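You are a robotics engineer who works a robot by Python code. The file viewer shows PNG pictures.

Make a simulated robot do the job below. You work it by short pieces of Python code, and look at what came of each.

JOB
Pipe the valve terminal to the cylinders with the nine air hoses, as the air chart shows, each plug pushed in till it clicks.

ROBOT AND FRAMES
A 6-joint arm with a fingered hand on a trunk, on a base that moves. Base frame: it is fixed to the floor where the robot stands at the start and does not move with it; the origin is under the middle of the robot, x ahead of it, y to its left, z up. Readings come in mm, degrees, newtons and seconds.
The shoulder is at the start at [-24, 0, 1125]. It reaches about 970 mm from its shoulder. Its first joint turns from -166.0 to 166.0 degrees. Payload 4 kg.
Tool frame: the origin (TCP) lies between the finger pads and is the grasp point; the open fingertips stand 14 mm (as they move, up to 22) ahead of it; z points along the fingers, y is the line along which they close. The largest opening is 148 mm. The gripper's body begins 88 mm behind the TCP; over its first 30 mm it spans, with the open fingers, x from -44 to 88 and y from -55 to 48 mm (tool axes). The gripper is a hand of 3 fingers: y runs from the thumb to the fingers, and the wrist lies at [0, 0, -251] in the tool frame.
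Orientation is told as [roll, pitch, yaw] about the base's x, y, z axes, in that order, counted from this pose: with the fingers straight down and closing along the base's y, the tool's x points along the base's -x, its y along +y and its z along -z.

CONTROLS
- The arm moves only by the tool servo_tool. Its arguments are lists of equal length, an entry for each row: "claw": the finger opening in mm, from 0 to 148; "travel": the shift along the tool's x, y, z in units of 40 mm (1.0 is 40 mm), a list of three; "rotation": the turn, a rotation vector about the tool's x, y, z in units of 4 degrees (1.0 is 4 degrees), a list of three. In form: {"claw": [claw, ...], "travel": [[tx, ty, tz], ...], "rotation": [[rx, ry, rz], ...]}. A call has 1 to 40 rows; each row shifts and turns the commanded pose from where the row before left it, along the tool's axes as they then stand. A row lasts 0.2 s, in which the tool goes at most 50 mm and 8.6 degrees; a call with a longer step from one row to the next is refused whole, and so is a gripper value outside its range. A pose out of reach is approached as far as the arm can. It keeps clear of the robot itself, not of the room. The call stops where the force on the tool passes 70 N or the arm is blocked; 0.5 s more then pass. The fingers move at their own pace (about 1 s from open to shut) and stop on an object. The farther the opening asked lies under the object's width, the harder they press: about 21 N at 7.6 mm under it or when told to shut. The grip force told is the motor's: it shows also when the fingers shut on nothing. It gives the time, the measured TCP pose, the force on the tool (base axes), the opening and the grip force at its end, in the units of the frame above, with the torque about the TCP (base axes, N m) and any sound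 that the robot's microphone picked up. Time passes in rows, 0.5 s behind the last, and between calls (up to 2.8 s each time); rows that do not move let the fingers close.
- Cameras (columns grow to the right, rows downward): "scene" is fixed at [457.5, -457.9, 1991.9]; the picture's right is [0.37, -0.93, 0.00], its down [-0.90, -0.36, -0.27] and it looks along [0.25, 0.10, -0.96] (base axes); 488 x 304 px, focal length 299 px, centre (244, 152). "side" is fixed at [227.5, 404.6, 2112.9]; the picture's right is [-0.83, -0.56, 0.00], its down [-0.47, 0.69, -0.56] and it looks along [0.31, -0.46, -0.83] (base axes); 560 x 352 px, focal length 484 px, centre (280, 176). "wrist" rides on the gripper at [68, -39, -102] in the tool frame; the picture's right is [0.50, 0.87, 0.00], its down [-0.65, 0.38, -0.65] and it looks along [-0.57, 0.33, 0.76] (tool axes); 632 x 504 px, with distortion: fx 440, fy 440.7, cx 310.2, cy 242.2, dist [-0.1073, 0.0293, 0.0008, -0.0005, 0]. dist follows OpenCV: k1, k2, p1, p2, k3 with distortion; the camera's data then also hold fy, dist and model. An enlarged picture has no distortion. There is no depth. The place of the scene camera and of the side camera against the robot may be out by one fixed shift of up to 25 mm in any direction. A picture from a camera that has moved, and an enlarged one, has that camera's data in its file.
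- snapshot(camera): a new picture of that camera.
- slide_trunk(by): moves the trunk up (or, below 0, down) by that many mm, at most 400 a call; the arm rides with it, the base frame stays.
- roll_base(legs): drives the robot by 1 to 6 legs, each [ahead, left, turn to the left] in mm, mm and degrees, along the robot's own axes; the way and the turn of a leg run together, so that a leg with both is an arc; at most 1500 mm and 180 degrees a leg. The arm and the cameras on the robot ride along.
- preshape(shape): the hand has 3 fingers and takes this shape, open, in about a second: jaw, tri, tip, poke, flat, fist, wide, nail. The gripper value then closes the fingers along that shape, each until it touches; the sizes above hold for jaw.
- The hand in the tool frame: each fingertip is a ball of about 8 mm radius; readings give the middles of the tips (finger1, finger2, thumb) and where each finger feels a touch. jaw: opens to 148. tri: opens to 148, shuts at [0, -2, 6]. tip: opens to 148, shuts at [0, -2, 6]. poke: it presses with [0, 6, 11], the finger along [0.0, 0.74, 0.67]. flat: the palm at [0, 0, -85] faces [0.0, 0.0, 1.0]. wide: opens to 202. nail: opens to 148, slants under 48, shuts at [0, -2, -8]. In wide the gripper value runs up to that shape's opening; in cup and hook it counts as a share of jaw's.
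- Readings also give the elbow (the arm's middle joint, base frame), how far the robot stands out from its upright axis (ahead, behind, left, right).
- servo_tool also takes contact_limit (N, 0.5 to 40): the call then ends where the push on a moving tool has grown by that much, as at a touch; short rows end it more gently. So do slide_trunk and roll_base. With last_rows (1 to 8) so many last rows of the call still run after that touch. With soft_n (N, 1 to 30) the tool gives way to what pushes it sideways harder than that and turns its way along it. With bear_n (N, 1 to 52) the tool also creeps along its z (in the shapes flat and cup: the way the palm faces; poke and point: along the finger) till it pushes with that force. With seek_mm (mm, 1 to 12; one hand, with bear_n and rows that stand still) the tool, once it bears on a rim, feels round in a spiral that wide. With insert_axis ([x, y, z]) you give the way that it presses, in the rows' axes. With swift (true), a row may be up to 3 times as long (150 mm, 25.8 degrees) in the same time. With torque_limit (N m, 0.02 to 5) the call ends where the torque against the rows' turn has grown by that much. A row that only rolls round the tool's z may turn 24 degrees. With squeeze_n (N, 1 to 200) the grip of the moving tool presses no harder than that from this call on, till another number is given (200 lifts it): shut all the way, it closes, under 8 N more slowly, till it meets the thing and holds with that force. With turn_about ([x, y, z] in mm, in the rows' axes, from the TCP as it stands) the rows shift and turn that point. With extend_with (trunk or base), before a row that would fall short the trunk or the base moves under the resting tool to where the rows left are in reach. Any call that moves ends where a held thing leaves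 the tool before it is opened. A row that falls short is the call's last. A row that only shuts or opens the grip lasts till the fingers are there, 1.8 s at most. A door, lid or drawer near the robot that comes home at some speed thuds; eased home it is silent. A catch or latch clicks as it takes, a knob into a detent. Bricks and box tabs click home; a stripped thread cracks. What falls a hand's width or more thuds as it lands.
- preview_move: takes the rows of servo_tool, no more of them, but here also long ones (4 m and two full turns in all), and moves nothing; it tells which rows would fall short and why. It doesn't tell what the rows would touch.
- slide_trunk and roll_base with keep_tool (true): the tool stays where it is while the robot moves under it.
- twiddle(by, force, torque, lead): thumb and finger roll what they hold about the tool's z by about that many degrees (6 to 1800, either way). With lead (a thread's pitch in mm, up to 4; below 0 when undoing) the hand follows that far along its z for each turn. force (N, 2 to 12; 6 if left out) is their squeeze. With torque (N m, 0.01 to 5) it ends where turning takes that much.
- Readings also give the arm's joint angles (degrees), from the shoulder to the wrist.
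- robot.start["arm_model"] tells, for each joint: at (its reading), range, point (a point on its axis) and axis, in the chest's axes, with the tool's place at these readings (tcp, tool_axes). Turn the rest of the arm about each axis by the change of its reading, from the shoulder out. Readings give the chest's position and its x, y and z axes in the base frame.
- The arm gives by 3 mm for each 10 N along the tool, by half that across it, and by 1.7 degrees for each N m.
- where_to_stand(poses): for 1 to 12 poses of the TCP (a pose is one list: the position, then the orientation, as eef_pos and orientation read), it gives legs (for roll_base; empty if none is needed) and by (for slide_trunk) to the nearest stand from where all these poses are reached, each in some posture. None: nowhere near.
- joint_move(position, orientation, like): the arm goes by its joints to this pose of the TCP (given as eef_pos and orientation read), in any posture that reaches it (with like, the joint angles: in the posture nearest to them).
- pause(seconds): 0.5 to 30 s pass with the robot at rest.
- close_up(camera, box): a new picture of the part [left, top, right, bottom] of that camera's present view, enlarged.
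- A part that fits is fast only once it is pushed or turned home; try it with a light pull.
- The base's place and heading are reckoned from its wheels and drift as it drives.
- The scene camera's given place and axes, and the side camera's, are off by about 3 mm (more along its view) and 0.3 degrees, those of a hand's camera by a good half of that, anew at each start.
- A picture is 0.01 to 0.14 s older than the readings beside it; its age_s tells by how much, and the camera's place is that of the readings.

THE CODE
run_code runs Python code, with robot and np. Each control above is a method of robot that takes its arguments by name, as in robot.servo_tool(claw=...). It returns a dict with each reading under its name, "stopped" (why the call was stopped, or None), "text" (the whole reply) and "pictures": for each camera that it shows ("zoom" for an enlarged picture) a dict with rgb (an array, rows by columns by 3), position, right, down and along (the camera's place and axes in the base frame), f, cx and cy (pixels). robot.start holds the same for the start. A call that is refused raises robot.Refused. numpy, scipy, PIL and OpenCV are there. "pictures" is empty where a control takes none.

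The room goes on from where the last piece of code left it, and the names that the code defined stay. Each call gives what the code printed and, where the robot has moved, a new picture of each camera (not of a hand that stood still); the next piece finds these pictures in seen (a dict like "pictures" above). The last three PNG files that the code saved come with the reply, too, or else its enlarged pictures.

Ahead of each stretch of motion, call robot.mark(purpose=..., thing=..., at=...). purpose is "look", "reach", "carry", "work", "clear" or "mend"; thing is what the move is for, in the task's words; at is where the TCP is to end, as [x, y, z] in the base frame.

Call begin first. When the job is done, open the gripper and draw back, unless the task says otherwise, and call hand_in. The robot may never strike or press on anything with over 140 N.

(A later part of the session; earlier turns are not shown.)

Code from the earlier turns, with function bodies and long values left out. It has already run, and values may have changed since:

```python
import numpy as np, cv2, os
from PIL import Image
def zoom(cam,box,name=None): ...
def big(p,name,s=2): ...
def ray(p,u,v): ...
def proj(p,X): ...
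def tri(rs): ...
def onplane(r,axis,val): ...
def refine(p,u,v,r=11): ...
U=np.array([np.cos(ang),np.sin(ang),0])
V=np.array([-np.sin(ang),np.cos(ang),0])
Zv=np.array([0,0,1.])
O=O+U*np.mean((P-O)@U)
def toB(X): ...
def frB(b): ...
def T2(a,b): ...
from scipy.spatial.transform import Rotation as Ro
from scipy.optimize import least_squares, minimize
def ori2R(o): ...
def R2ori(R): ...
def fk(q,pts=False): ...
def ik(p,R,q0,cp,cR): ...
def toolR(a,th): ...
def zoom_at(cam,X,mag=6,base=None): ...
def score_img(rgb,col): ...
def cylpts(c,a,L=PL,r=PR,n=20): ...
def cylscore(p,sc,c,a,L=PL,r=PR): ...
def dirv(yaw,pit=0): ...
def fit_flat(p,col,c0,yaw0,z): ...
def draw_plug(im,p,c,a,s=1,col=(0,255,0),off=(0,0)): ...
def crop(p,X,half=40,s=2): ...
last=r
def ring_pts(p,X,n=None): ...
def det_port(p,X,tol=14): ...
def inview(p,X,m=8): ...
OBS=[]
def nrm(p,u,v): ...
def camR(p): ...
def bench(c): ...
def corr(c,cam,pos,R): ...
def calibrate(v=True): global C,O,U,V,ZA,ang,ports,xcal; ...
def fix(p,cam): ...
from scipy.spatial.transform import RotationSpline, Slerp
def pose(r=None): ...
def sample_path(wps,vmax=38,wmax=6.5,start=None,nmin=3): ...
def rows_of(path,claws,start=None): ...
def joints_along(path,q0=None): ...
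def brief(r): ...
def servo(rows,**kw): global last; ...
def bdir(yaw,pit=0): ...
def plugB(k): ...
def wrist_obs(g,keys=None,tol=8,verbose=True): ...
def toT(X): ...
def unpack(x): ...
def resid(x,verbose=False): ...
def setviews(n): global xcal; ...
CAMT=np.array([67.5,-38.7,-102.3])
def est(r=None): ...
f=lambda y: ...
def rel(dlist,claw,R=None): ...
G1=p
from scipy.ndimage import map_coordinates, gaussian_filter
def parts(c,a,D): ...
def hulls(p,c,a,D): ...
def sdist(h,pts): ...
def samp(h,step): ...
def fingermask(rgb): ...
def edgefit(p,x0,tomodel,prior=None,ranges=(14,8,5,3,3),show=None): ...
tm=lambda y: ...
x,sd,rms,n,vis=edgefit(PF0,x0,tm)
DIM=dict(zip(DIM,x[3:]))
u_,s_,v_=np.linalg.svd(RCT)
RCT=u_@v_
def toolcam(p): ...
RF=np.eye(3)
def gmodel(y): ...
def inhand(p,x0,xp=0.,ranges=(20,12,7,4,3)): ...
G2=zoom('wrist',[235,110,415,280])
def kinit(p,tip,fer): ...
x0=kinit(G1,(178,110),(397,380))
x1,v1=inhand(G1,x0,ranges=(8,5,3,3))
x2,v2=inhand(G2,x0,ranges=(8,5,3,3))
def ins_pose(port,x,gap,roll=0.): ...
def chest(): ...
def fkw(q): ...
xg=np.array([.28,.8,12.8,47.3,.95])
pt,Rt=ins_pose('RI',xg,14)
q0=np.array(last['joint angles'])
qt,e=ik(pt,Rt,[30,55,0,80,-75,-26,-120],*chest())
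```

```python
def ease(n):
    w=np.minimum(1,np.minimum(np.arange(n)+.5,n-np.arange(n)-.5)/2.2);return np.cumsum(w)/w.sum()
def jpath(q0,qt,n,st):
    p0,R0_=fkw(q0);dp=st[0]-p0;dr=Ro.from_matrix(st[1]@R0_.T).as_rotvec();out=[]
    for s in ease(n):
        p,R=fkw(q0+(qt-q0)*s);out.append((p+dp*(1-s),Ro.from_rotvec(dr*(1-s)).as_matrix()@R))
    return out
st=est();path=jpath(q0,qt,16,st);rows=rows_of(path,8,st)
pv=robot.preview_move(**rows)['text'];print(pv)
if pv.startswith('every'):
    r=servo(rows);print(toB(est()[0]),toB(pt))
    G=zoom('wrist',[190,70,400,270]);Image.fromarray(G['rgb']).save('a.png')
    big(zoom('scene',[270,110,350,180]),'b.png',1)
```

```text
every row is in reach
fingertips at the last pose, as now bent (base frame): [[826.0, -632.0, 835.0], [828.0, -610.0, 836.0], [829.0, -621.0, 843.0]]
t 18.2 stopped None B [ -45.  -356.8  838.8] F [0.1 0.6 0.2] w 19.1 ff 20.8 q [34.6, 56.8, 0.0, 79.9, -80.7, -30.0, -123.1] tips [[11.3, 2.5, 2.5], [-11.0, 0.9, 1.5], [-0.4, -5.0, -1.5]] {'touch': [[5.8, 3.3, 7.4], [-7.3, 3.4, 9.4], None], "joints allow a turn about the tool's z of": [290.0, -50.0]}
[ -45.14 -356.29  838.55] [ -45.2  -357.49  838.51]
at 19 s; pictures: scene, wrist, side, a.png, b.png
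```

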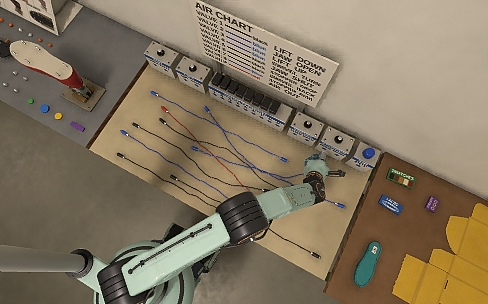

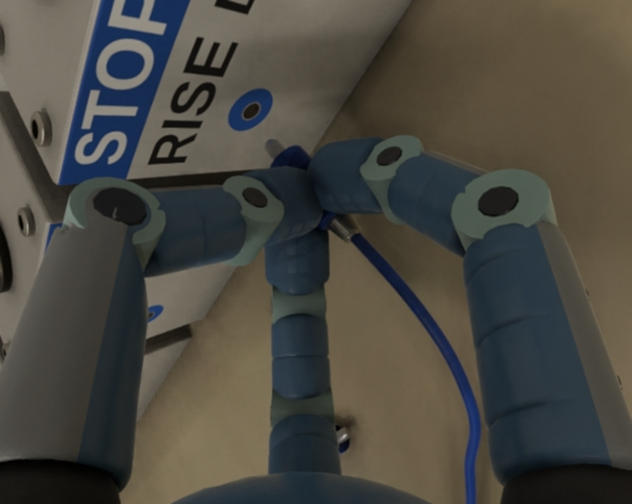

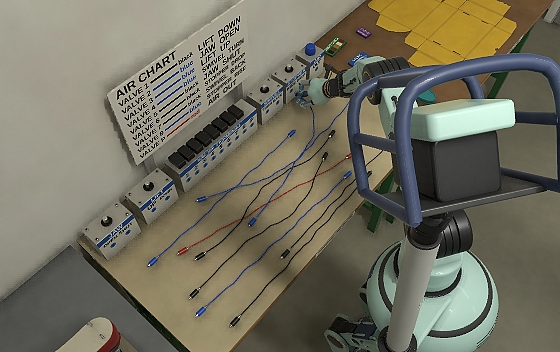

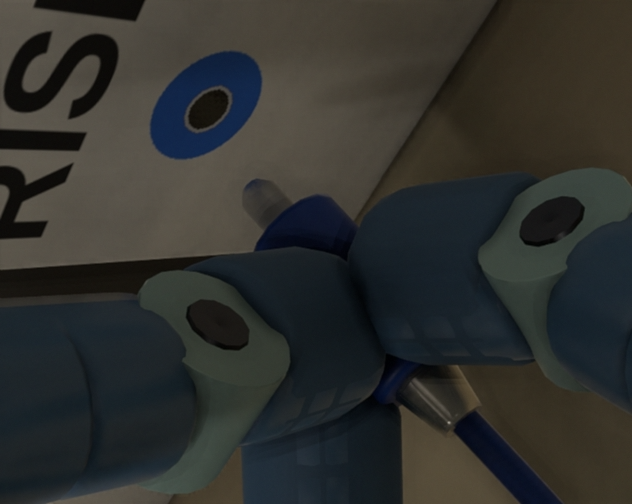

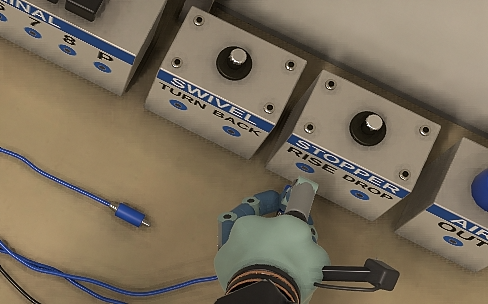

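```python
G=zoom('wrist',[190,70,400,270])
xg2,v1=inhand(G,kinit(G,(260,198),(465,418)),ranges=(8,5,3,3))
def ringfit(p,key,rr=None,free_r=False):
    # port centre in the tool frame, from the ring's outer edge; orientation from the readings
    q=toolcam(p);Rt=camR(p)@RCT.T;pt_=p['position']-Rt@CAMT
    X0=Rt.T@(ports[key]-pt_);v,z=Rt.T@V,Rt.T@Zv;u=Rt.T@U
    b=det_port(fix(p,'wrist'),ports[key],8)
    if b is not None:
        o,d=ray(q,b[1],b[2]);X1=o+d*((X0-o)@u)/(d@u)
    else: X1=X0
    t=np.linspace(0,2*np.pi,120,endpoint=False);circ=np.outer(np.cos(t),v)+np.outer(np.sin(t),z)
    im=gaussian_filter(p['rgb'].astype(np.float32),(.8,.8,0));ch=im.sum(2)-3*(im[...,2]-im[...,0])
    x=np.r_[X1,rr or RR]
    for rg in (10,4,3):
        h=proj(q,x[:3]+x[3]*circ);pt,n=samp(h,3);ts=np.arange(-rg,rg+.1,.25);qq=pt[:,None]+ts[None,:,None]*n[:,None]-.5
        g=np.gradient(map_coordinates(ch,[qq[...,1],qq[...,0]],order=1,mode='nearest'),axis=1);k=g.argmax(1);gm=g.max(1);ok=gm>.5*np.median(gm)
        w=np.clip(g-.6*gm[:,None],0,None)+1e-9;T=(pt+((w*ts).sum(1)/w.sum(1))[:,None]*n)[ok]
        f=lambda y:np.r_[sdist(proj(q,y[:3]+y[3]*circ),T),(y[:3]-X0)@u*100 if free_r else (y[3]-(rr or RR))*1000]
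        s=least_squares(f,x,loss='cauchy',f_scale=.7,diff_step=1e-4);x=s.x
    return x,X0,Rt,np.median(np.abs(s.fun)),T
RR=9.
x,X0,Rt,e,T=ringfit(G,'RI',free_r=True);print(x,X0,e,toB(O+Rt@(x[:3]-X0)))
x,X0,Rt,e,T=ringfit(G,'RI');print(x,X0,e,toB(O+Rt@(x[:3]-X0)))
c,a,D=gmodel(xg2);tip=c+a*(D['L']/2+D['pl']);print('port-tip',toB(O+Rt@(x[:3]-tip)),'dir',toB(O+Rt@a))
for q in T: cv2.circle(v1,tuple(((q-.5)*16).astype(int)),8,(255,0,0),-1,cv2.LINE_AA,4)
Image.fromarray(v1).save('a.png')
p=zoom_at('side',ports['RI']-U*20-C['side'][:3]);pf=fix(p,'side');im=cv2.resize(p['rgb'],None,fx=2,fy=2,interpolation=cv2.INTER_CUBIC)
draw_plug(im,pf,ports['RI']+Rt@(c-x[:3]),Rt@a,2);Image.fromarray(im[150:550,300:820]).save('b.png')
```

```text
inhand [-0.09  0.62 13.34 42.54  0.53] sd [0.22 0.13 0.4  0.59 0.37] [0.15, 0.54, 0.16] [27, 24, 27] tip [  0.12 -15.83  28.44]
[  2.41 -24.4   39.38   8.95] [  2.6  -24.34  39.44] 0.15105819750847616 [0.   0.18 0.09]
[  2.06 -24.33  40.15   9.  ] [  2.6  -24.34  39.44] 0.1511662347487288 [ 0.51  0.55 -0.48]
port-tip [14.39 -1.71 -1.73] dir [1.   0.   0.08]
at 19 s; pictures: a.png, b.png
```

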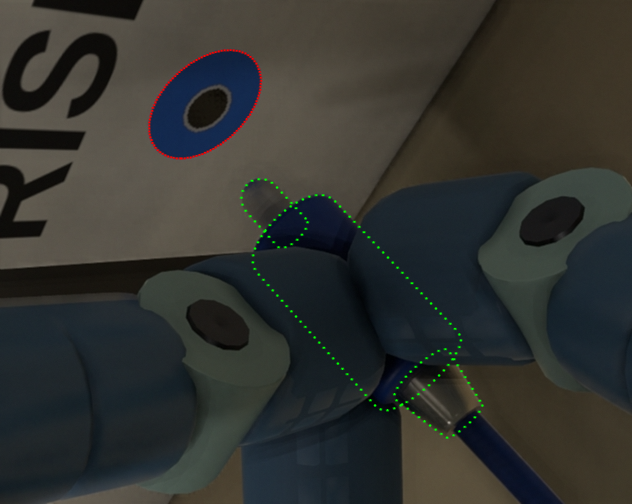

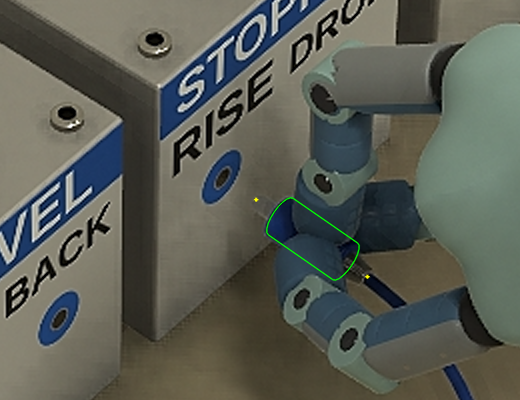

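```python
def overlay(p,c,a,half=45,s=5,gain=1.6):
    im,off=crop(p,c,half,s);im=np.clip(im*gain,0,255).astype(np.uint8);raw=im.copy()
    for h in hulls(p,c,a,DIM):
        for q in samp((h-off)*s,6)[0]: cv2.circle(im,tuple(((q-.5)*16).astype(int)),10,(0,255,0),-1,cv2.LINE_AA,4)
    return raw,im,off
cw=ports['RI']+Rt@(c-x[:3]);aw=Rt@a
raw,im,off=overlay(pf,cw+aw*12,aw,55,5) if False else overlay(pf,cw,aw,60,5)
t=np.linspace(0,6.28,30)
for q in (proj(pf,ports['RI']+9*(np.outer(np.cos(t),V)+np.outer(np.sin(t),Zv)))-off)*5: cv2.circle(im,tuple(q.astype(int)),1,(255,0,0),-1)
Image.fromarray(np.hstack([raw,im])).save('a.png')
```

```text
at 19 s; pictures: a.png
```

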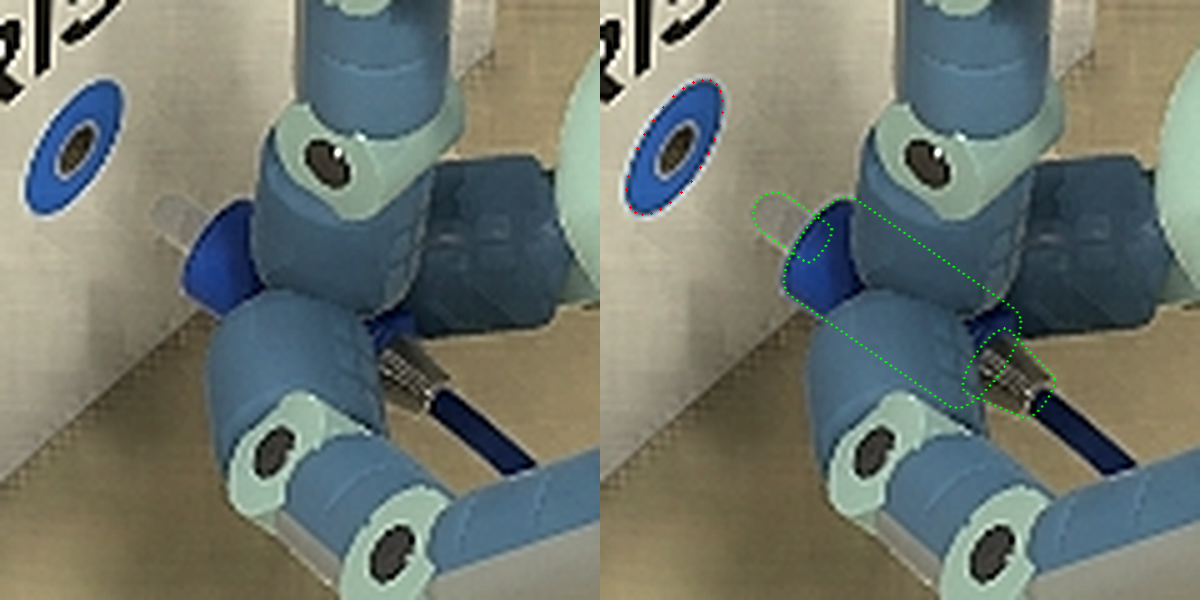

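```python
def ins_rows(xg,portT,Rt,roll,depths,claw):
    # rows in the tool frame: level the plug, then run its tip along the port's axis
    c,a,D=gmodel(xg);tip=c+a*(D['L']/2+D['pl']);u=Rt.T@U
    ax=np.cross(a,u);rv=ax/np.linalg.norm(ax)*np.arcsin(np.linalg.norm(ax))
    g0=(tip-portT)@u;lat=tip-portT-g0*u;path=[]
    fr=[.55,1.]+[1.]*len(depths);ds=[g0+(depths[0]-g0)*.3,g0+(depths[0]-g0)*.65]+list(depths)
    for f,d in zip(fr,ds):
        R=Ro.from_rotvec(rv*f).as_matrix();path.append((portT+u*d+lat*(1-f)-R@tip,R))
    return rows_of(path,claw,(np.zeros(3),np.eye(3))),path
portT=(x[:3]+X0)/2
rows,path=ins_rows(xg2,portT,Rt,0,[-3,-1,1,3,5,7,9,10.5,12],8)
p0=est()[0];print('full depth at',toB(p0+Rt@path[-3][0]))
robot.mark(purpose='work',thing='blue hose plug into STOPPER RISE',at=(p0+Rt@path[-3][0]).tolist())
r=servo(rows,contact_limit=12);print(r['text']);print(toB(est()[0]))
G=zoom('wrist',[190,70,400,270]);Image.fromarray(np.clip(G['rgb']*1.5,0,255).astype(np.uint8)).save('a.png')
def sideview(key,cam='side',half=60,s=5):
    p=zoom_at(cam,ports[key]-U*15-C[cam][:3]);pf=fix(p,cam);raw,im,off=overlay(pf,ports[key]-U*DIM['L']/2,U,half,s);return raw,im
Image.fromarray(np.hstack(sideview('RI'))).save('b.png')
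```

```text
full depth at [ -21.41 -358.13  839.57]
t 21.0 stopped None B [ -22.5 -358.   840.3] F [-10.2   0.3   0. ] w 19.1 ff 20.8 q [32.7, 58.9, 0.0, 70.8, -102.3, -26.6, -99.6] tips [[11.3, 2.5, 2.5], [-10.5, 3.4, 2.1], [-0.3, -3.5, -1.9]] {'touch': [[6.0, 3.8, 8.7], [-6.8, 5.0, 8.8], None], "joints allow a turn about the tool's z of": [270.0, -70.0]}
time_s: 21.0
eef_pos: [849.4, -625.5, 840.3]
orientation: [-42.3, -1.1, 84.6]
contact_force: [-10.1, 1.4, 0.0]
wrist_torque: [-0.01, 0.08, -0.01]
gripper_width: 19.1
finger_force: 20.8
shape: jaw
fingertips: [[11.3, 2.5, 2.5], [-10.5, 3.4, 2.1], [-0.3, -3.5, -1.9]]
touch: [[6.0, 3.8, 8.7], [-6.8, 5.0, 8.8], -]
joint angles: [32.7, 58.9, 0.0, 70.8, -102.3, -26.6, -99.6]
elbow: [484.7, -430.6, 1248.4]
joints allow a turn about the tool's z of: [270.0, -70.0]
trunk travel left (down, up): [-275.0, 42.0]
robot x, y, heading: [231.5, -219.5, -6.7]
stands out: [686.0, 278.0, 360.0, 431.0]
chest position: [175.8, -209.0, 1129.4]
chest axes: [[0.9841, -0.1193, -0.1314], [0.1204, 0.9927, 0.0], [0.1305, -0.0158, 0.9913]]
[ -22.45 -358.03  840.05]
at 21 s; pictures: scene, wrist, side, a.png, b.png
```

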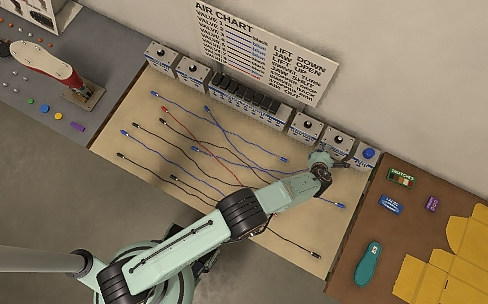

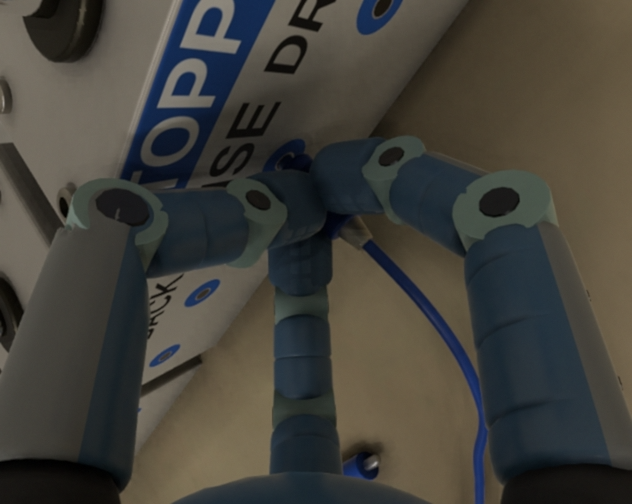

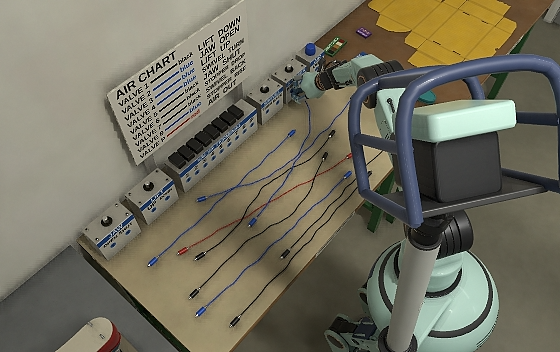

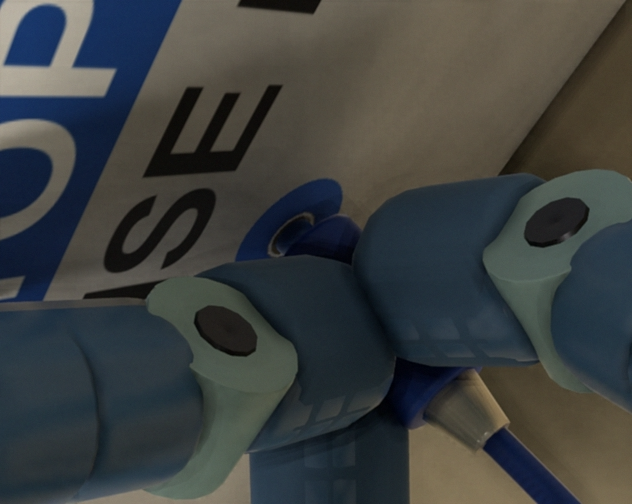

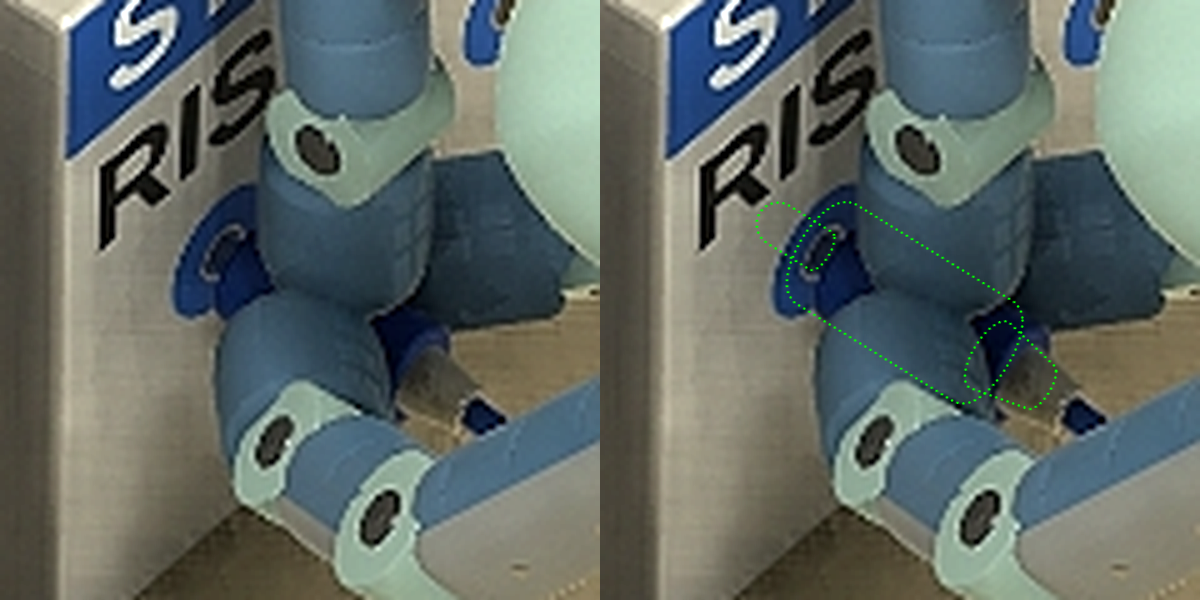

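```python
xg3,v1=inhand(G,kinit(G,(285,228),(492,438)),ranges=(8,5,3,3))
Rt=camR(G)@RCT.T;pt_=G['position']-Rt@CAMT
c,a,D=gmodel(xg3);print('face centre rel. port',toB(pt_+Rt@(c+a*D['L']/2))-toB(ports['RI']),'dir',toB(O+Rt@a))
pf=fix(zoom_at('side',ports['RI']-U*15-C['side'][:3]),'side')
raw,im,off=overlay(pf,pt_+Rt@c,Rt@a,60,5)
Image.fromarray(np.hstack([np.clip(v1*1.5,0,255).astype(np.uint8),im[:504]])).save('a.png')
```

```text
inhand [-0.79  4.5  12.8  42.75 -1.77] sd [0.23 0.17 0.4  0.76 0.46] [0.52, 0.57, 0.59] [16, 23, 31] tip [ -1.48 -11.9   27.96]
face centre rel. port [-3.89  0.61 -2.25] dir [ 1.    0.04 -0.01]
at 21 s; pictures: a.png
```

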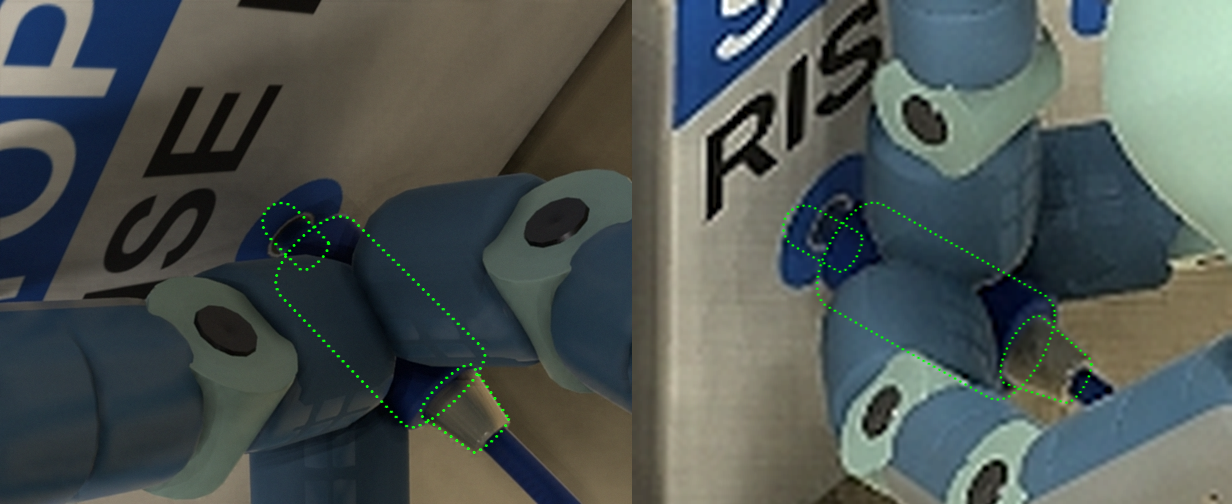

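```python
r=servo(rel([U*1.3+Zv*.5]*2+[U*1.3]*3,8),contact_limit=14);print(r['text']);print(toB(est()[0]))
G=zoom('wrist',[190,70,400,270]);Image.fromarray(np.clip(G['rgb']*1.5,0,255).astype(np.uint8)).save('a.png')
Image.fromarray(np.hstack(sideview('RI'))).save('b.png')
```

```text
t 22.5 stopped None B [ -14.6 -357.3  840.2] F [-9.2  0.2 -0.8] w 19.1 ff 20.8 q [32.3, 59.6, 0.0, 68.9, -104.4, -26.5, -96.9] tips [[11.3, 2.5, 2.5], [-11.0, 3.3, 3.3], [-0.3, -2.4, -1.1]] {'touch': [[5.5, 4.4, 9.3], [-7.1, 5.2, 9.3], [0.2, -44.0, -27.1]], "joints allow a turn about the tool's z of": [270.0, -70.0]}
time_s: 22.5
eef_pos: [857.4, -625.6, 840.2]
orientation: [-42.3, -1.1, 84.5]
contact_force: [-9.1, 1.2, -0.8]
wrist_torque: [0.0, 0.07, 0.03]
gripper_width: 19.1
finger_force: 20.8
shape: jaw
fingertips: [[11.3, 2.5, 2.5], [-11.0, 3.3, 3.3], [-0.3, -2.4, -1.1]]
touch: [[5.5, 4.4, 9.3], [-7.1, 5.2, 9.3], [0.2, -44.0, -27.1]]
joint angles: [32.3, 59.6, 0.0, 68.9, -104.4, -26.5, -96.9]
elbow: [492.6, -433.1, 1240.4]
joints allow a turn about the tool's z of: [270.0, -70.0]
trunk travel left (down, up): [-275.0, 42.0]
robot x, y, heading: [231.5, -219.5, -6.7]
stands out: [694.0, 278.0, 360.0, 430.0]
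chest position: [175.8, -209.2, 1129.4]
chest axes: [[0.9841, -0.1193, -0.1314], [0.1204, 0.9927, 0.0001], [0.1304, -0.0159, 0.9913]]
[ -14.05 -358.02  840.6 ]
at 23 s; pictures: scene, wrist, side, a.png, b.png
```

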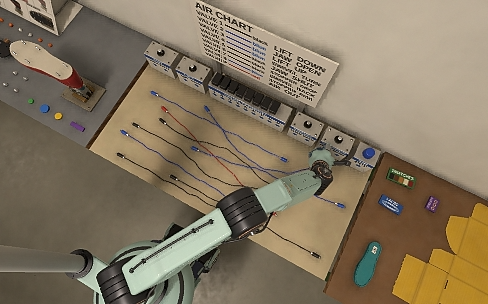

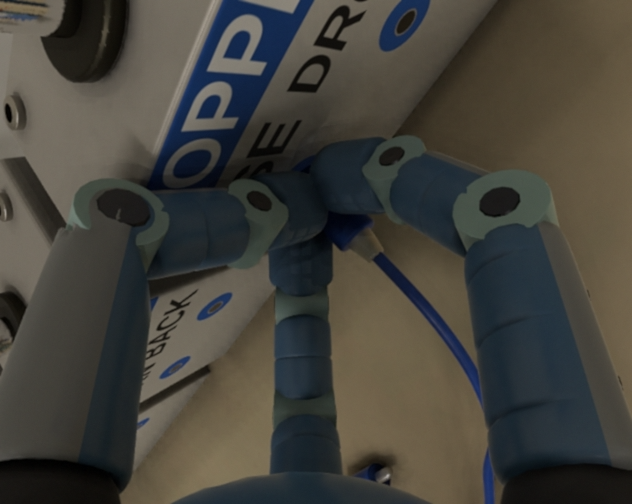

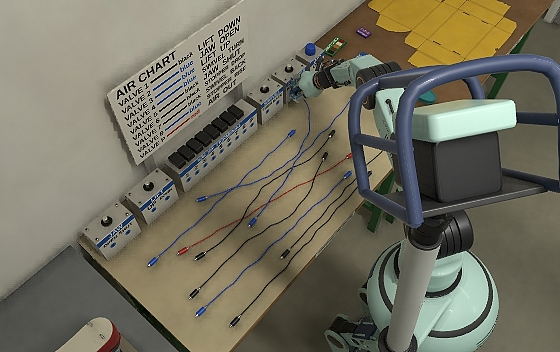

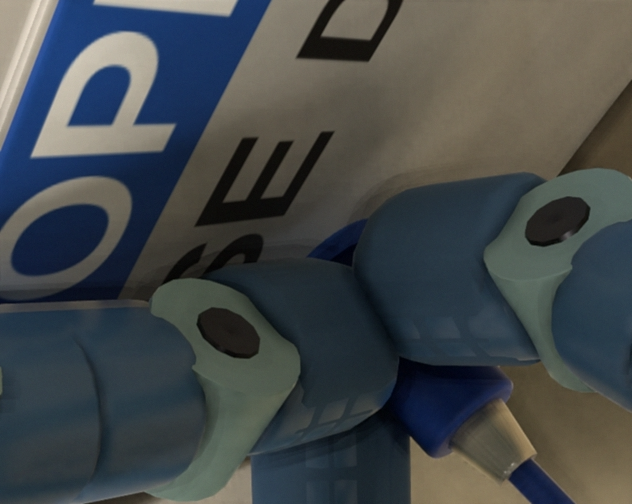

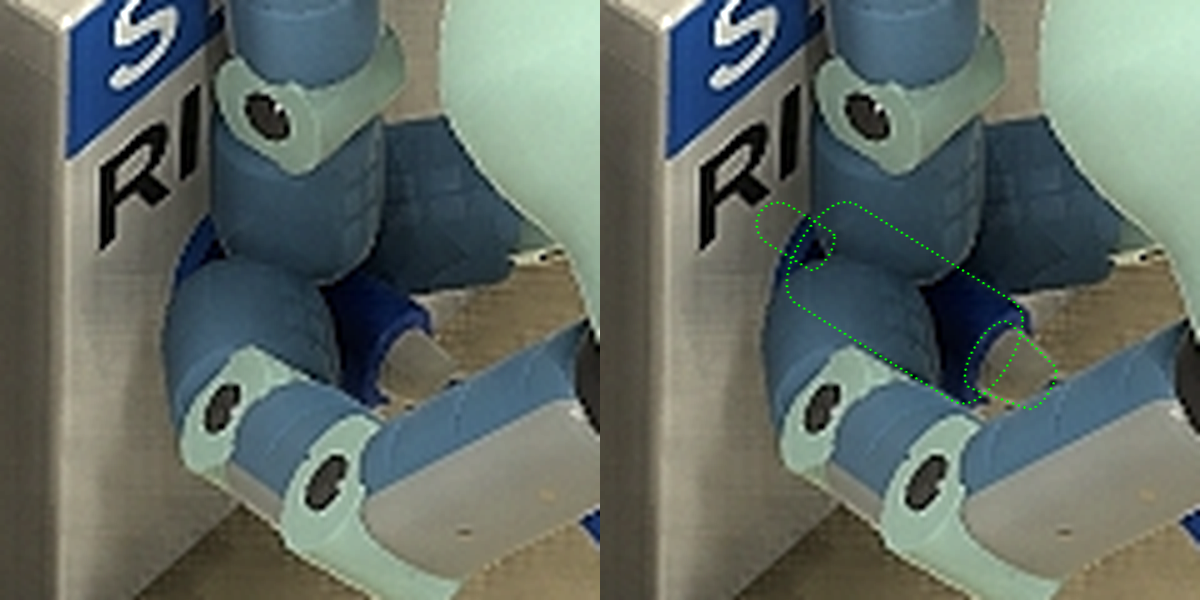

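```python
def seatfit(p,key,d0=1.,cam='wrist',ranges=(10,6,4,3),lat=.4):
    pf=fix(p,cam)
    def tm(y):
        a=U+V*np.radians(y[3])+Zv*np.radians(y[4]);a=a/np.linalg.norm(a)
        return ports[key]-U*y[0]+V*y[1]+Zv*y[2]-a*DIM['L']/2,a,DIM
    x,sd,rms,n,vis=edgefit(pf,[d0,0,0,0,0],tm,prior=lambda y:[y[1]/lat,y[2]/lat,y[3]/3,y[4]/3],ranges=ranges)
    print(key,cam,'gap,v,z,yaw,pitch',x.round(2),'sd',sd.round(2),rms,n);return x,vis
G=zoom('wrist',[250,130,430,300])
x,v1=seatfit(G,'RI',lat=1)
wf=wrist_obs(4);OBS=[o for o in OBS if o[4]!=4]
p=zoom_at('side',ports['RI']-U*15-C['side'][:3]);pf=fix(p,'side')
ims=[overlay(pf,ports['RI']-U*(DIM['L']/2+d),U,45,5)[1] for d in (0,1.,2.)]
Image.fromarray(np.hstack(ims)).save('b.png');Image.fromarray(np.clip(v1*1.5,0,255).astype(np.uint8)).save('a.png')
```

```text
RI wrist gap,v,z,yaw,pitch [  0.98   0.63  -0.31   7.19 -10.16] sd [0.21 0.27 0.45 0.47 0.77] [0.91, 1.92, 0.72] [13, 26, 16]
ST d 236 err 1.43 area 0.97 [-0.  -4.1  1.7]
SB d 192 err 1.4 area 0.98 [ 0.  -3.3  1.8]
at 23 s; pictures: b.png, a.png
```

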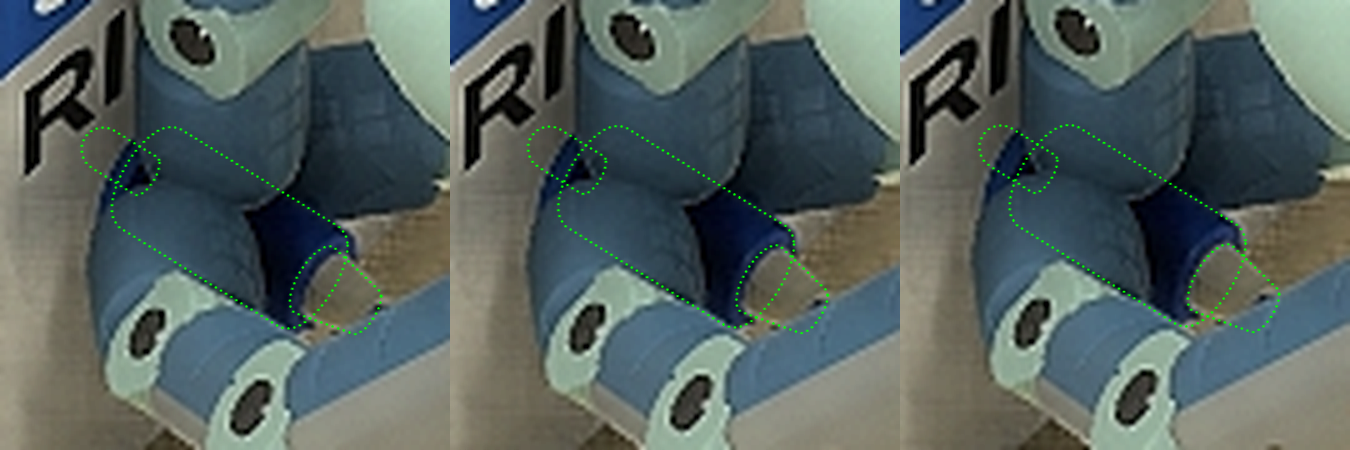

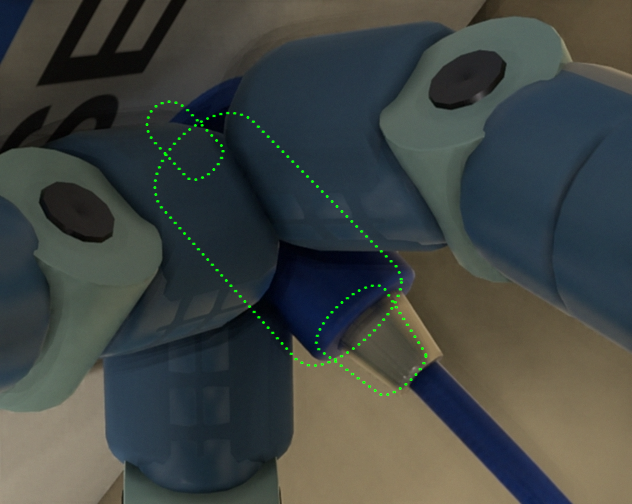

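```python
st=est();p0,Ra=st
R60=toolR(U,60);pairT=np.array([0,6.5,6])
pair_t=ports['RI']-U*35.5-Zv*2;tcp60=pair_t-R60@pairT;print(toB(p0),toB(tcp60))
sl=Slerp([0,1],Ro.from_matrix([Ra,R60]))
path=[(p0-U*2.5,Ra),(p0-U*11-Zv*.5,sl(.1).as_matrix()),(p0-U*19-Zv*2,sl(.4).as_matrix()),(tcp60,sl(.75).as_matrix()),(tcp60,R60),(tcp60,R60)]
print(joints_along(path).round(0))
robot.mark(purpose='work',thing='blue hose plug into STOPPER RISE',at=(tcp60+U*6).tolist())
r=servo(rows_of(path,[24,24,24,24,18,11],st));print(toB(est()[0]))
G=zoom('wrist',[200,90,410,290]);Image.fromarray(np.clip(G['rgb']*1.5,0,255).astype(np.uint8)).save('a.png')
Image.fromarray(np.hstack(sideview('RI'))).save('b.png')
```

```text
[ -14.05 -358.02  840.6 ] [ -37.45 -357.49  835.87]
[[  32.   59.   70. -104.  -27.  -98.    0.]
 [  33.   58.   73.  -95.  -27. -107.    0.]
 [  34.   58.   78.  -77.  -30. -126.    0.]
 [  35.   59.   82.  -62.  -36. -141.    0.]
 [  35.   60.   83.  -55.  -41. -148.    0.]
 [  35.   60.   83.  -55.  -41. -148.    0.]]
t 24.8 stopped None B [ -34.5 -358.1  834.7] F [-3.   0.6  0.8] w 11.3 ff 0.2 q [35.2, 60.8, 0.0, 82.3, -55.7, -41.4, -147.8] tips [[9.3, 4.5, 5.0], [-10.4, 4.9, 5.5], [-0.2, -11.2, 4.3]] {'touch': [[4.1, 4.1, 7.0], [-5.1, 4.4, 6.8], [-0.5, -5.0, 8.2]], "joints allow a turn about the tool's z of": [320.0, -20.0], 'heard': 'snap'}
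[ -34.55 -357.35  835.2 ]
at 25 s; pictures: scene, wrist, side, a.png, b.png
```

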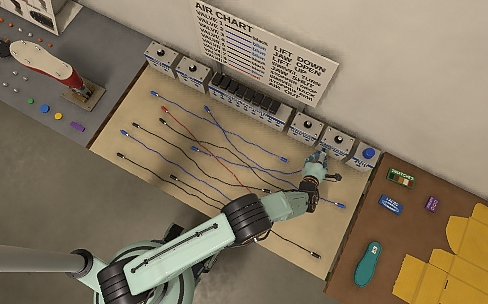

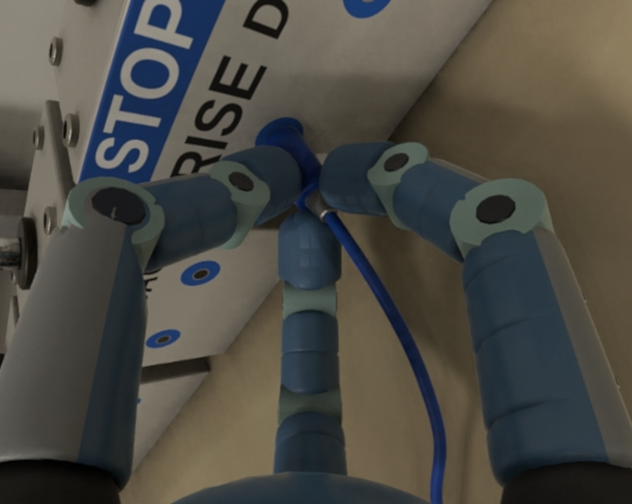

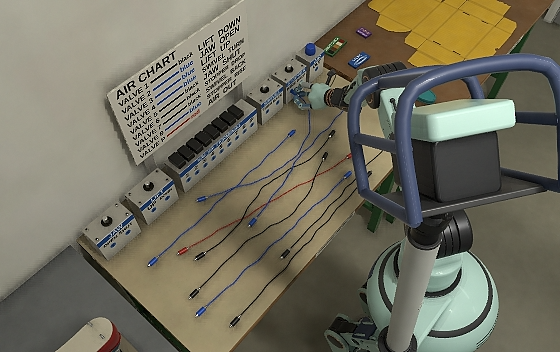

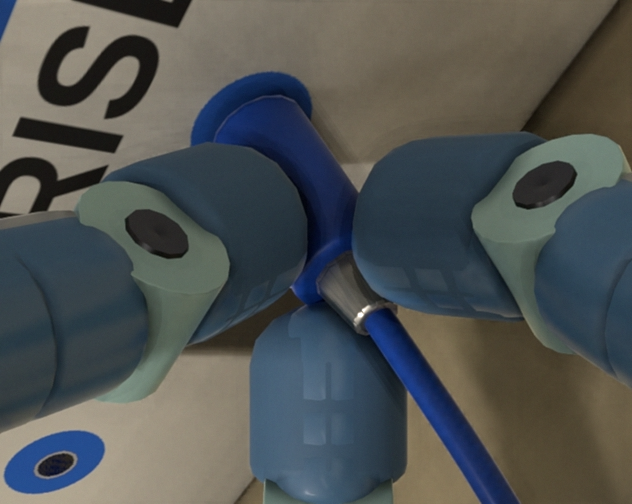

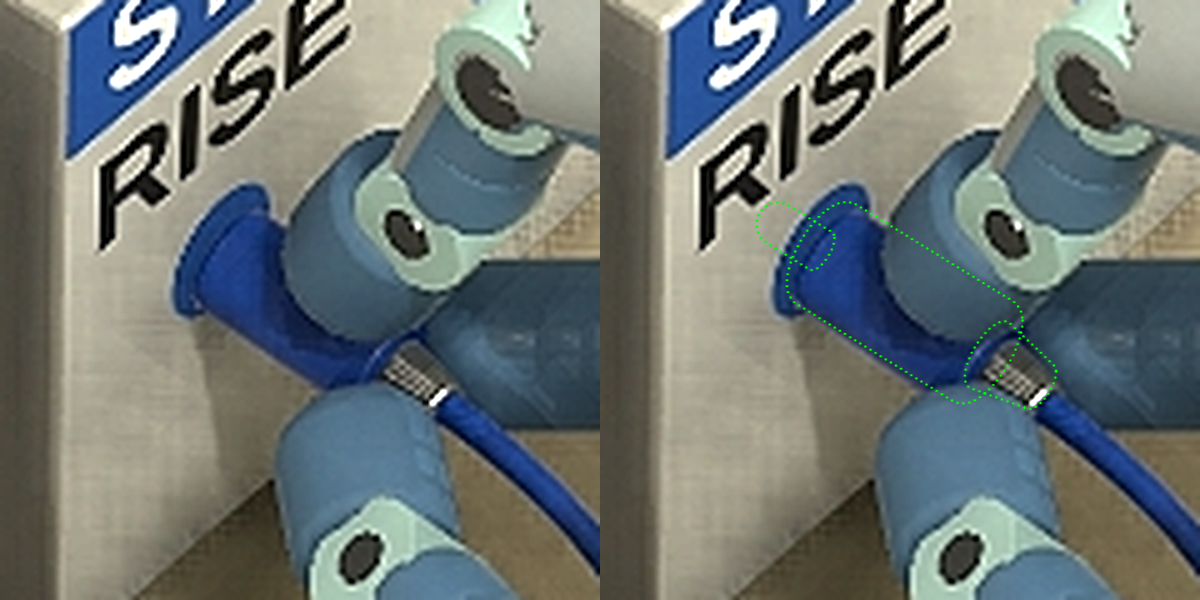

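```python
r=servo(rel([U*0,U*5+Zv*1,U*5+Zv*.5,[0,0,0],[0,0,0]],[21,21,21,8,8]),squeeze_n=12)
r=servo(rel([-U*1.5,-U*1.5,[0,0,0],[0,0,0]],8),contact_limit=6)
G=zoom('wrist',[200,90,410,290]);Image.fromarray(np.clip(G['rgb']*1.5,0,255).astype(np.uint8)).save('a.png')
Image.fromarray(np.hstack(sideview('RI'))).save('b.png')
```

```text
t 27.6 stopped None B [ -25.1 -357.1  837.1] F [ 2.2 -1.2  0.1] w 14.0 ff 12.0 q [34.6, 61.2, 0.0, 80.5, -56.3, -40.4, -146.4] tips [[12.5, 4.9, 4.7], [-12.1, 5.2, 4.7], [0.3, -9.3, 3.3]] {'mean force': [1.31, -0.15, -0.16], 'touch': [[6.9, 4.9, 4.7], [-7.4, 5.7, 3.7], [0.0, -4.3, 5.9]], "joints allow a turn about the tool's z of": [320.0, -20.0]}
t 28.5 stopped None B [ -26.8 -357.6  836.5] F [ 5.9 -0.7  0.6] w 12.7 ff 12.4 q [34.7, 61.2, 0.0, 80.7, -56.3, -40.6, -146.6] tips [[12.5, 4.9, 4.7], [-12.1, 5.2, 4.7], [0.3, -9.3, 3.3]] {'mean force': [5.71, -0.77, -0.56], 'touch': [[7.7, 5.2, 4.6], [-6.4, 4.9, 5.0], [-0.7, -3.5, 5.7]], "joints allow a turn about the tool's z of": [320.0, -20.0]}
at 29 s; pictures: scene, wrist, side, a.png, b.png
```

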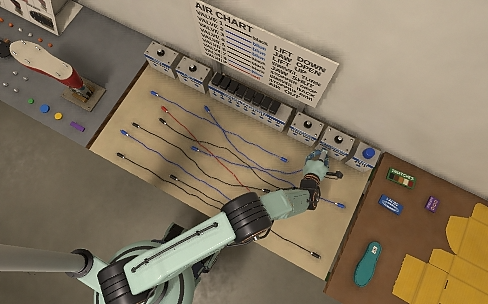

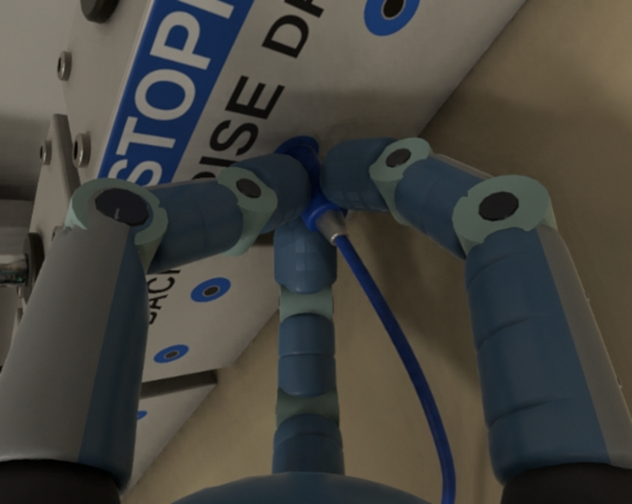

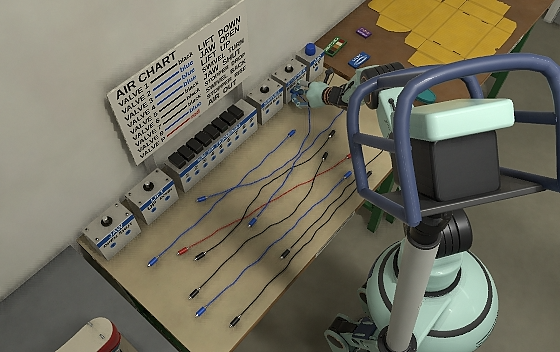

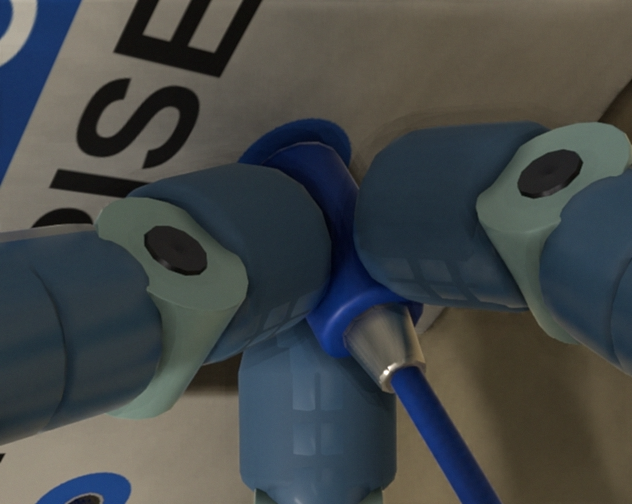

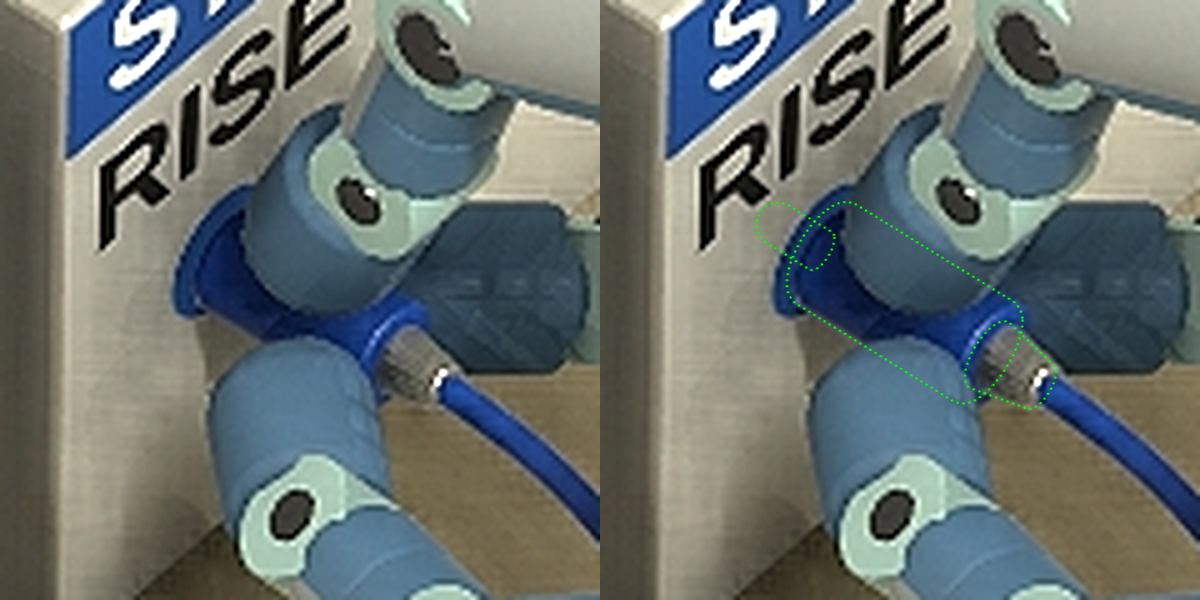

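```python
def score_img(rgb,col):
    im=gaussian_filter(rgb.astype(np.float32),(.6,.6,0));r,g,b=im[...,0],im[...,1],im[...,2];s=r+g+b+1
    if col=='B': x=((b-g)/s-0.13)/0.1
    elif col=='R': x=((r-g)/s-0.2)/0.12
    else:
        bg=np.percentile(s,70);x=np.minimum((0.5-s/bg)/0.1,(0.13-np.abs(r-b)/s)/.04)
    return np.clip(x,-1,1)
PL,PR,PINL,FERL=26.1,6.85,9.3,8.
def cylpts(c,a,L=26.1,r=6.85,n=20):
    e1=np.cross(a,Zv);e1/=np.linalg.norm(e1);e2=np.cross(a,e1);t=np.linspace(0,2*np.pi,n,endpoint=False)
    ring=r*(np.outer(np.cos(t),e1)+np.outer(np.sin(t),e2));return np.r_[c+a*L/2+ring,c-a*L/2+ring]
ZT=780.;ZP=787.3
def topmap(cam,ur=(-460,20),vr=(-600,520),res=1.,name=None,mag=2.6):
    base=fix(robot.start['pictures'][cam],cam)
    uu,vv=np.meshgrid(np.arange(ur[1],ur[0],-res),np.arange(vr[1],vr[0],-res),indexing='ij')
    X=frB(np.stack([uu,vv,np.full(uu.shape,ZT+3)],-1)).reshape(-1,3);uv=proj(base,X);out=np.zeros((len(X),3),np.uint8)
    h,w=base['rgb'].shape[:2];bw,bh=w/mag,h/mag;lo=np.maximum(uv.min(0),0);hi=np.minimum(uv.max(0),[w,h])
    for l in np.arange(lo[0],hi[0],bw-3):
        for t in np.arange(lo[1],hi[1],bh-3):
            l2,t2=min(l,w-bw),min(t,h-bh);m=(uv[:,0]>=l2+.5)&(uv[:,0]<l2+bw-.5)&(uv[:,1]>=t2+.5)&(uv[:,1]<t2+bh-.5)
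            if m.sum()<50: continue
            p=fix(zoom(cam,[float(l2),float(t2),float(l2+bw),float(t2+bh)]),cam);q=proj(p,X[m])-.5
            out[m]=np.stack([map_coordinates(p['rgb'][...,k],[q[:,1],q[:,0]],order=1,mode='nearest') for k in range(3)],-1)
    im=np.ascontiguousarray(out.reshape(uu.shape+(3,)))
    for v in range(-600,600,100):
        x=int((vr[1]-v)/res);cv2.putText(im,str(v),(x-14,im.shape[0]-4),0,.4,(255,255,255),1)
        for u in range(-400,1,100): cv2.drawMarker(im,(x,int((ur[1]-u)/res)),(255,255,255),0,5)
    for u in range(-400,1,100): cv2.putText(im,str(u),(2,int((ur[1]-u)/res)+4),0,.4,(255,255,255),1)
    if name: Image.fromarray(im).save(name)
    return im
def find_plug(col,u,v,yaw,cams=('scene','side'),name=None,search=12):
    X=frB([u,v,ZP]);res=[];tiles=[]
    for cam in cams:
        pf=fix(zoom_at(cam,X-C[cam][:3]),cam);sc=score_img(pf['rgb'],col)
        g=[(cylscore(pf,sc,X+U*du+V*dv,bdir(yaw+dy),PL,PR),du,dv,dy) for du in np.arange(-search,search+1,4) for dv in np.arange(-search,search+1,4) for dy in (-15,0,15)]
        _,du,dv,dy=max(g);x0=np.array([u+du,v+dv,yaw+dy],float)
        s=minimize(lambda y:-cylscore(pf,sc,frB([y[0],y[1],ZP]),bdir(y[2]),PL,PR),x0,method='Nelder-Mead',options=dict(initial_simplex=np.r_[[x0],x0+np.diag([2,2,8])],xatol=.03,fatol=.03))
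        y=s.x;A=cv2.contourArea(cv2.convexHull(proj(pf,cylpts(frB([y[0],y[1],ZP]),bdir(y[2]))).astype(np.float32)))
        y2,sd,rms,n,vis=edgefit(pf,y,lambda y:(frB([y[0],y[1],ZP]),bdir(y[2]),DIM),ranges=(4,2.5,2))
        print(cam,y.round(1),'fill',round(-s.fun/A,2),'edge',y2.round(1),rms,n);res.append((y2,-s.fun/A))
        tiles.append(overlay(pf,frB([y2[0],y2[1],ZP]),bdir(y2[2]),50,3,1.2)[1])
    if name: Image.fromarray(np.hstack(tiles)).save(name)
    good=[y for y,f in res if f>.5] or [y for y,f in res]
    return np.mean(good,0)
topmap('side',name='a.png')
b1l=find_plug('B',-60,175,68,name='b.png',search=20)
```

```text
scene [-59.6 157.8  63.1] fill 0.66 edge [-60.2 156.5  61.5] [0.84, 0.09, 0.23] [4, 19, 4]
side [-60.4 157.3  62. ] fill 0.84 edge [-60.6 157.   61.9] [0.45, 0.09, 0.27] [7, 27, 6]
at 29 s; pictures: a.png, b.png
```

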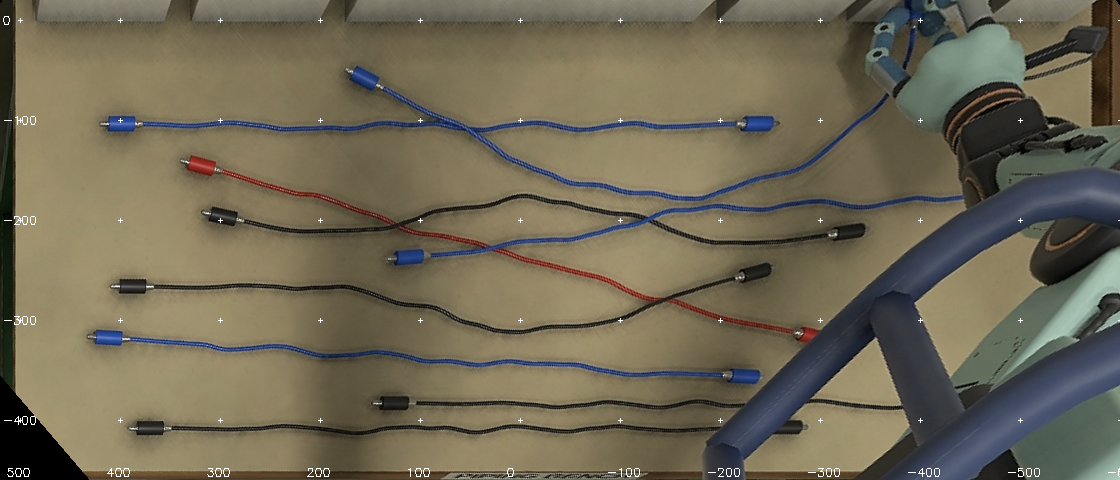

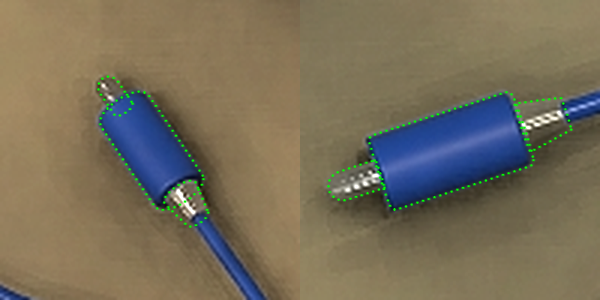

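```python
RF1=Ro.from_euler('z',120,degrees=True).as_matrix()
THP=56
def pick_pose(pl,h=0.,s=21.,th=None,w=24):
    a=bdir(pl[2]);Rg=toolR(a,th or THP)
    c=frB([pl[0],pl[1],ZT+8.4+h])-a*(s-13.05)
    tcp=c-Rg@np.array([0,7.4,6.]);r=w/2+8
    tcp[2]=(c-Rg@np.array([0,r/2,6.]))[2]
    return tcp,Rg@RF1.T
def hand_pts(p,R):
    o=[]
    for an in (30,150,-90):
        e=np.array([np.cos(np.radians(an)),np.sin(np.radians(an)),0])
        o+=[(e*20+[0,0,6],9),(e*38+[0,0,-12],10),(e*52+[0,0,-42],10),(e*42+[0,0,-95],11)]
    o+=[(np.array([0,0,-115.]),52),(np.array([72,-42,-108.]),22),(np.array([0,0,-190.]),45),(np.array([0,0,-251.]),60)]
    return [(toB(p+R@x),r) for x,r in o]
def clearance(p,R):
    dw=[];dt=[]
    for b,r in hand_pts(p,R):
        dt.append(b[2]-ZT-r)
        d1=np.hypot(max(-b[0],0),max(b[2]-891,0));d2=np.hypot(max(12-b[0],0),max(b[2]-925,0));d3=90-b[0]
        dw.append(min(d1,d2,d3)-r)
    return round(min(dw)),round(min(dt))
st=est();p_up=st[0]-U*75+Zv*75;qa,e=ik(p_up,st[1],last['joint angles'],*chest());print(qa)
ph,Rh=pick_pose(b1l,70);ph=ph-U*20
qb,e=ik(ph,Rh,[-5,55,0,85,-110,-45,100],*chest());print(qb,e)
for s in np.linspace(0,1,11):
    p,R=fkw(qa+(qb-qa)*s);print(toB(p).round(0),clearance(p,R))
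print(clearance(*pick_pose(b1l)))
pt,Rt=frB([-45,-111,838]),toolR(U,56)@RF1.T;print(ik(pt,Rt,[9,50,0,100,-20,-30,70],*chest()))
```

```text
[  40.18   46.64    0.     99.56  -58.58  -45.61 -149.35]
[  1.15  48.66   0.    96.88 -84.09 -48.44  92.81] 4.481679722254314e-13
[-101. -358.  912.] (84, 111)
[ -81. -307.  906.] (62, 95)
[ -65. -256.  900.] (44, 84)
[ -53. -204.  895.] (30, 79)
[ -45. -152.  890.] (24, 80)
[ -42. -100.  886.] (21, 71)
[-43. -48. 882.] (17, 72)
[-47.   3. 878.] (19, 64)
[-56.  53. 875.] (21, 61)
[-68. 102. 872.] (34, 63)
[-84. 149. 870.] (55, 69)
(35, -1)
(array([ 10.71,  48.89,   0.  , 108.06, -15.63, -41.19,  66.65]), np.float64(3.7299170806994036e-13))
at 29 s; pictures: none, as the robot has not moved
```

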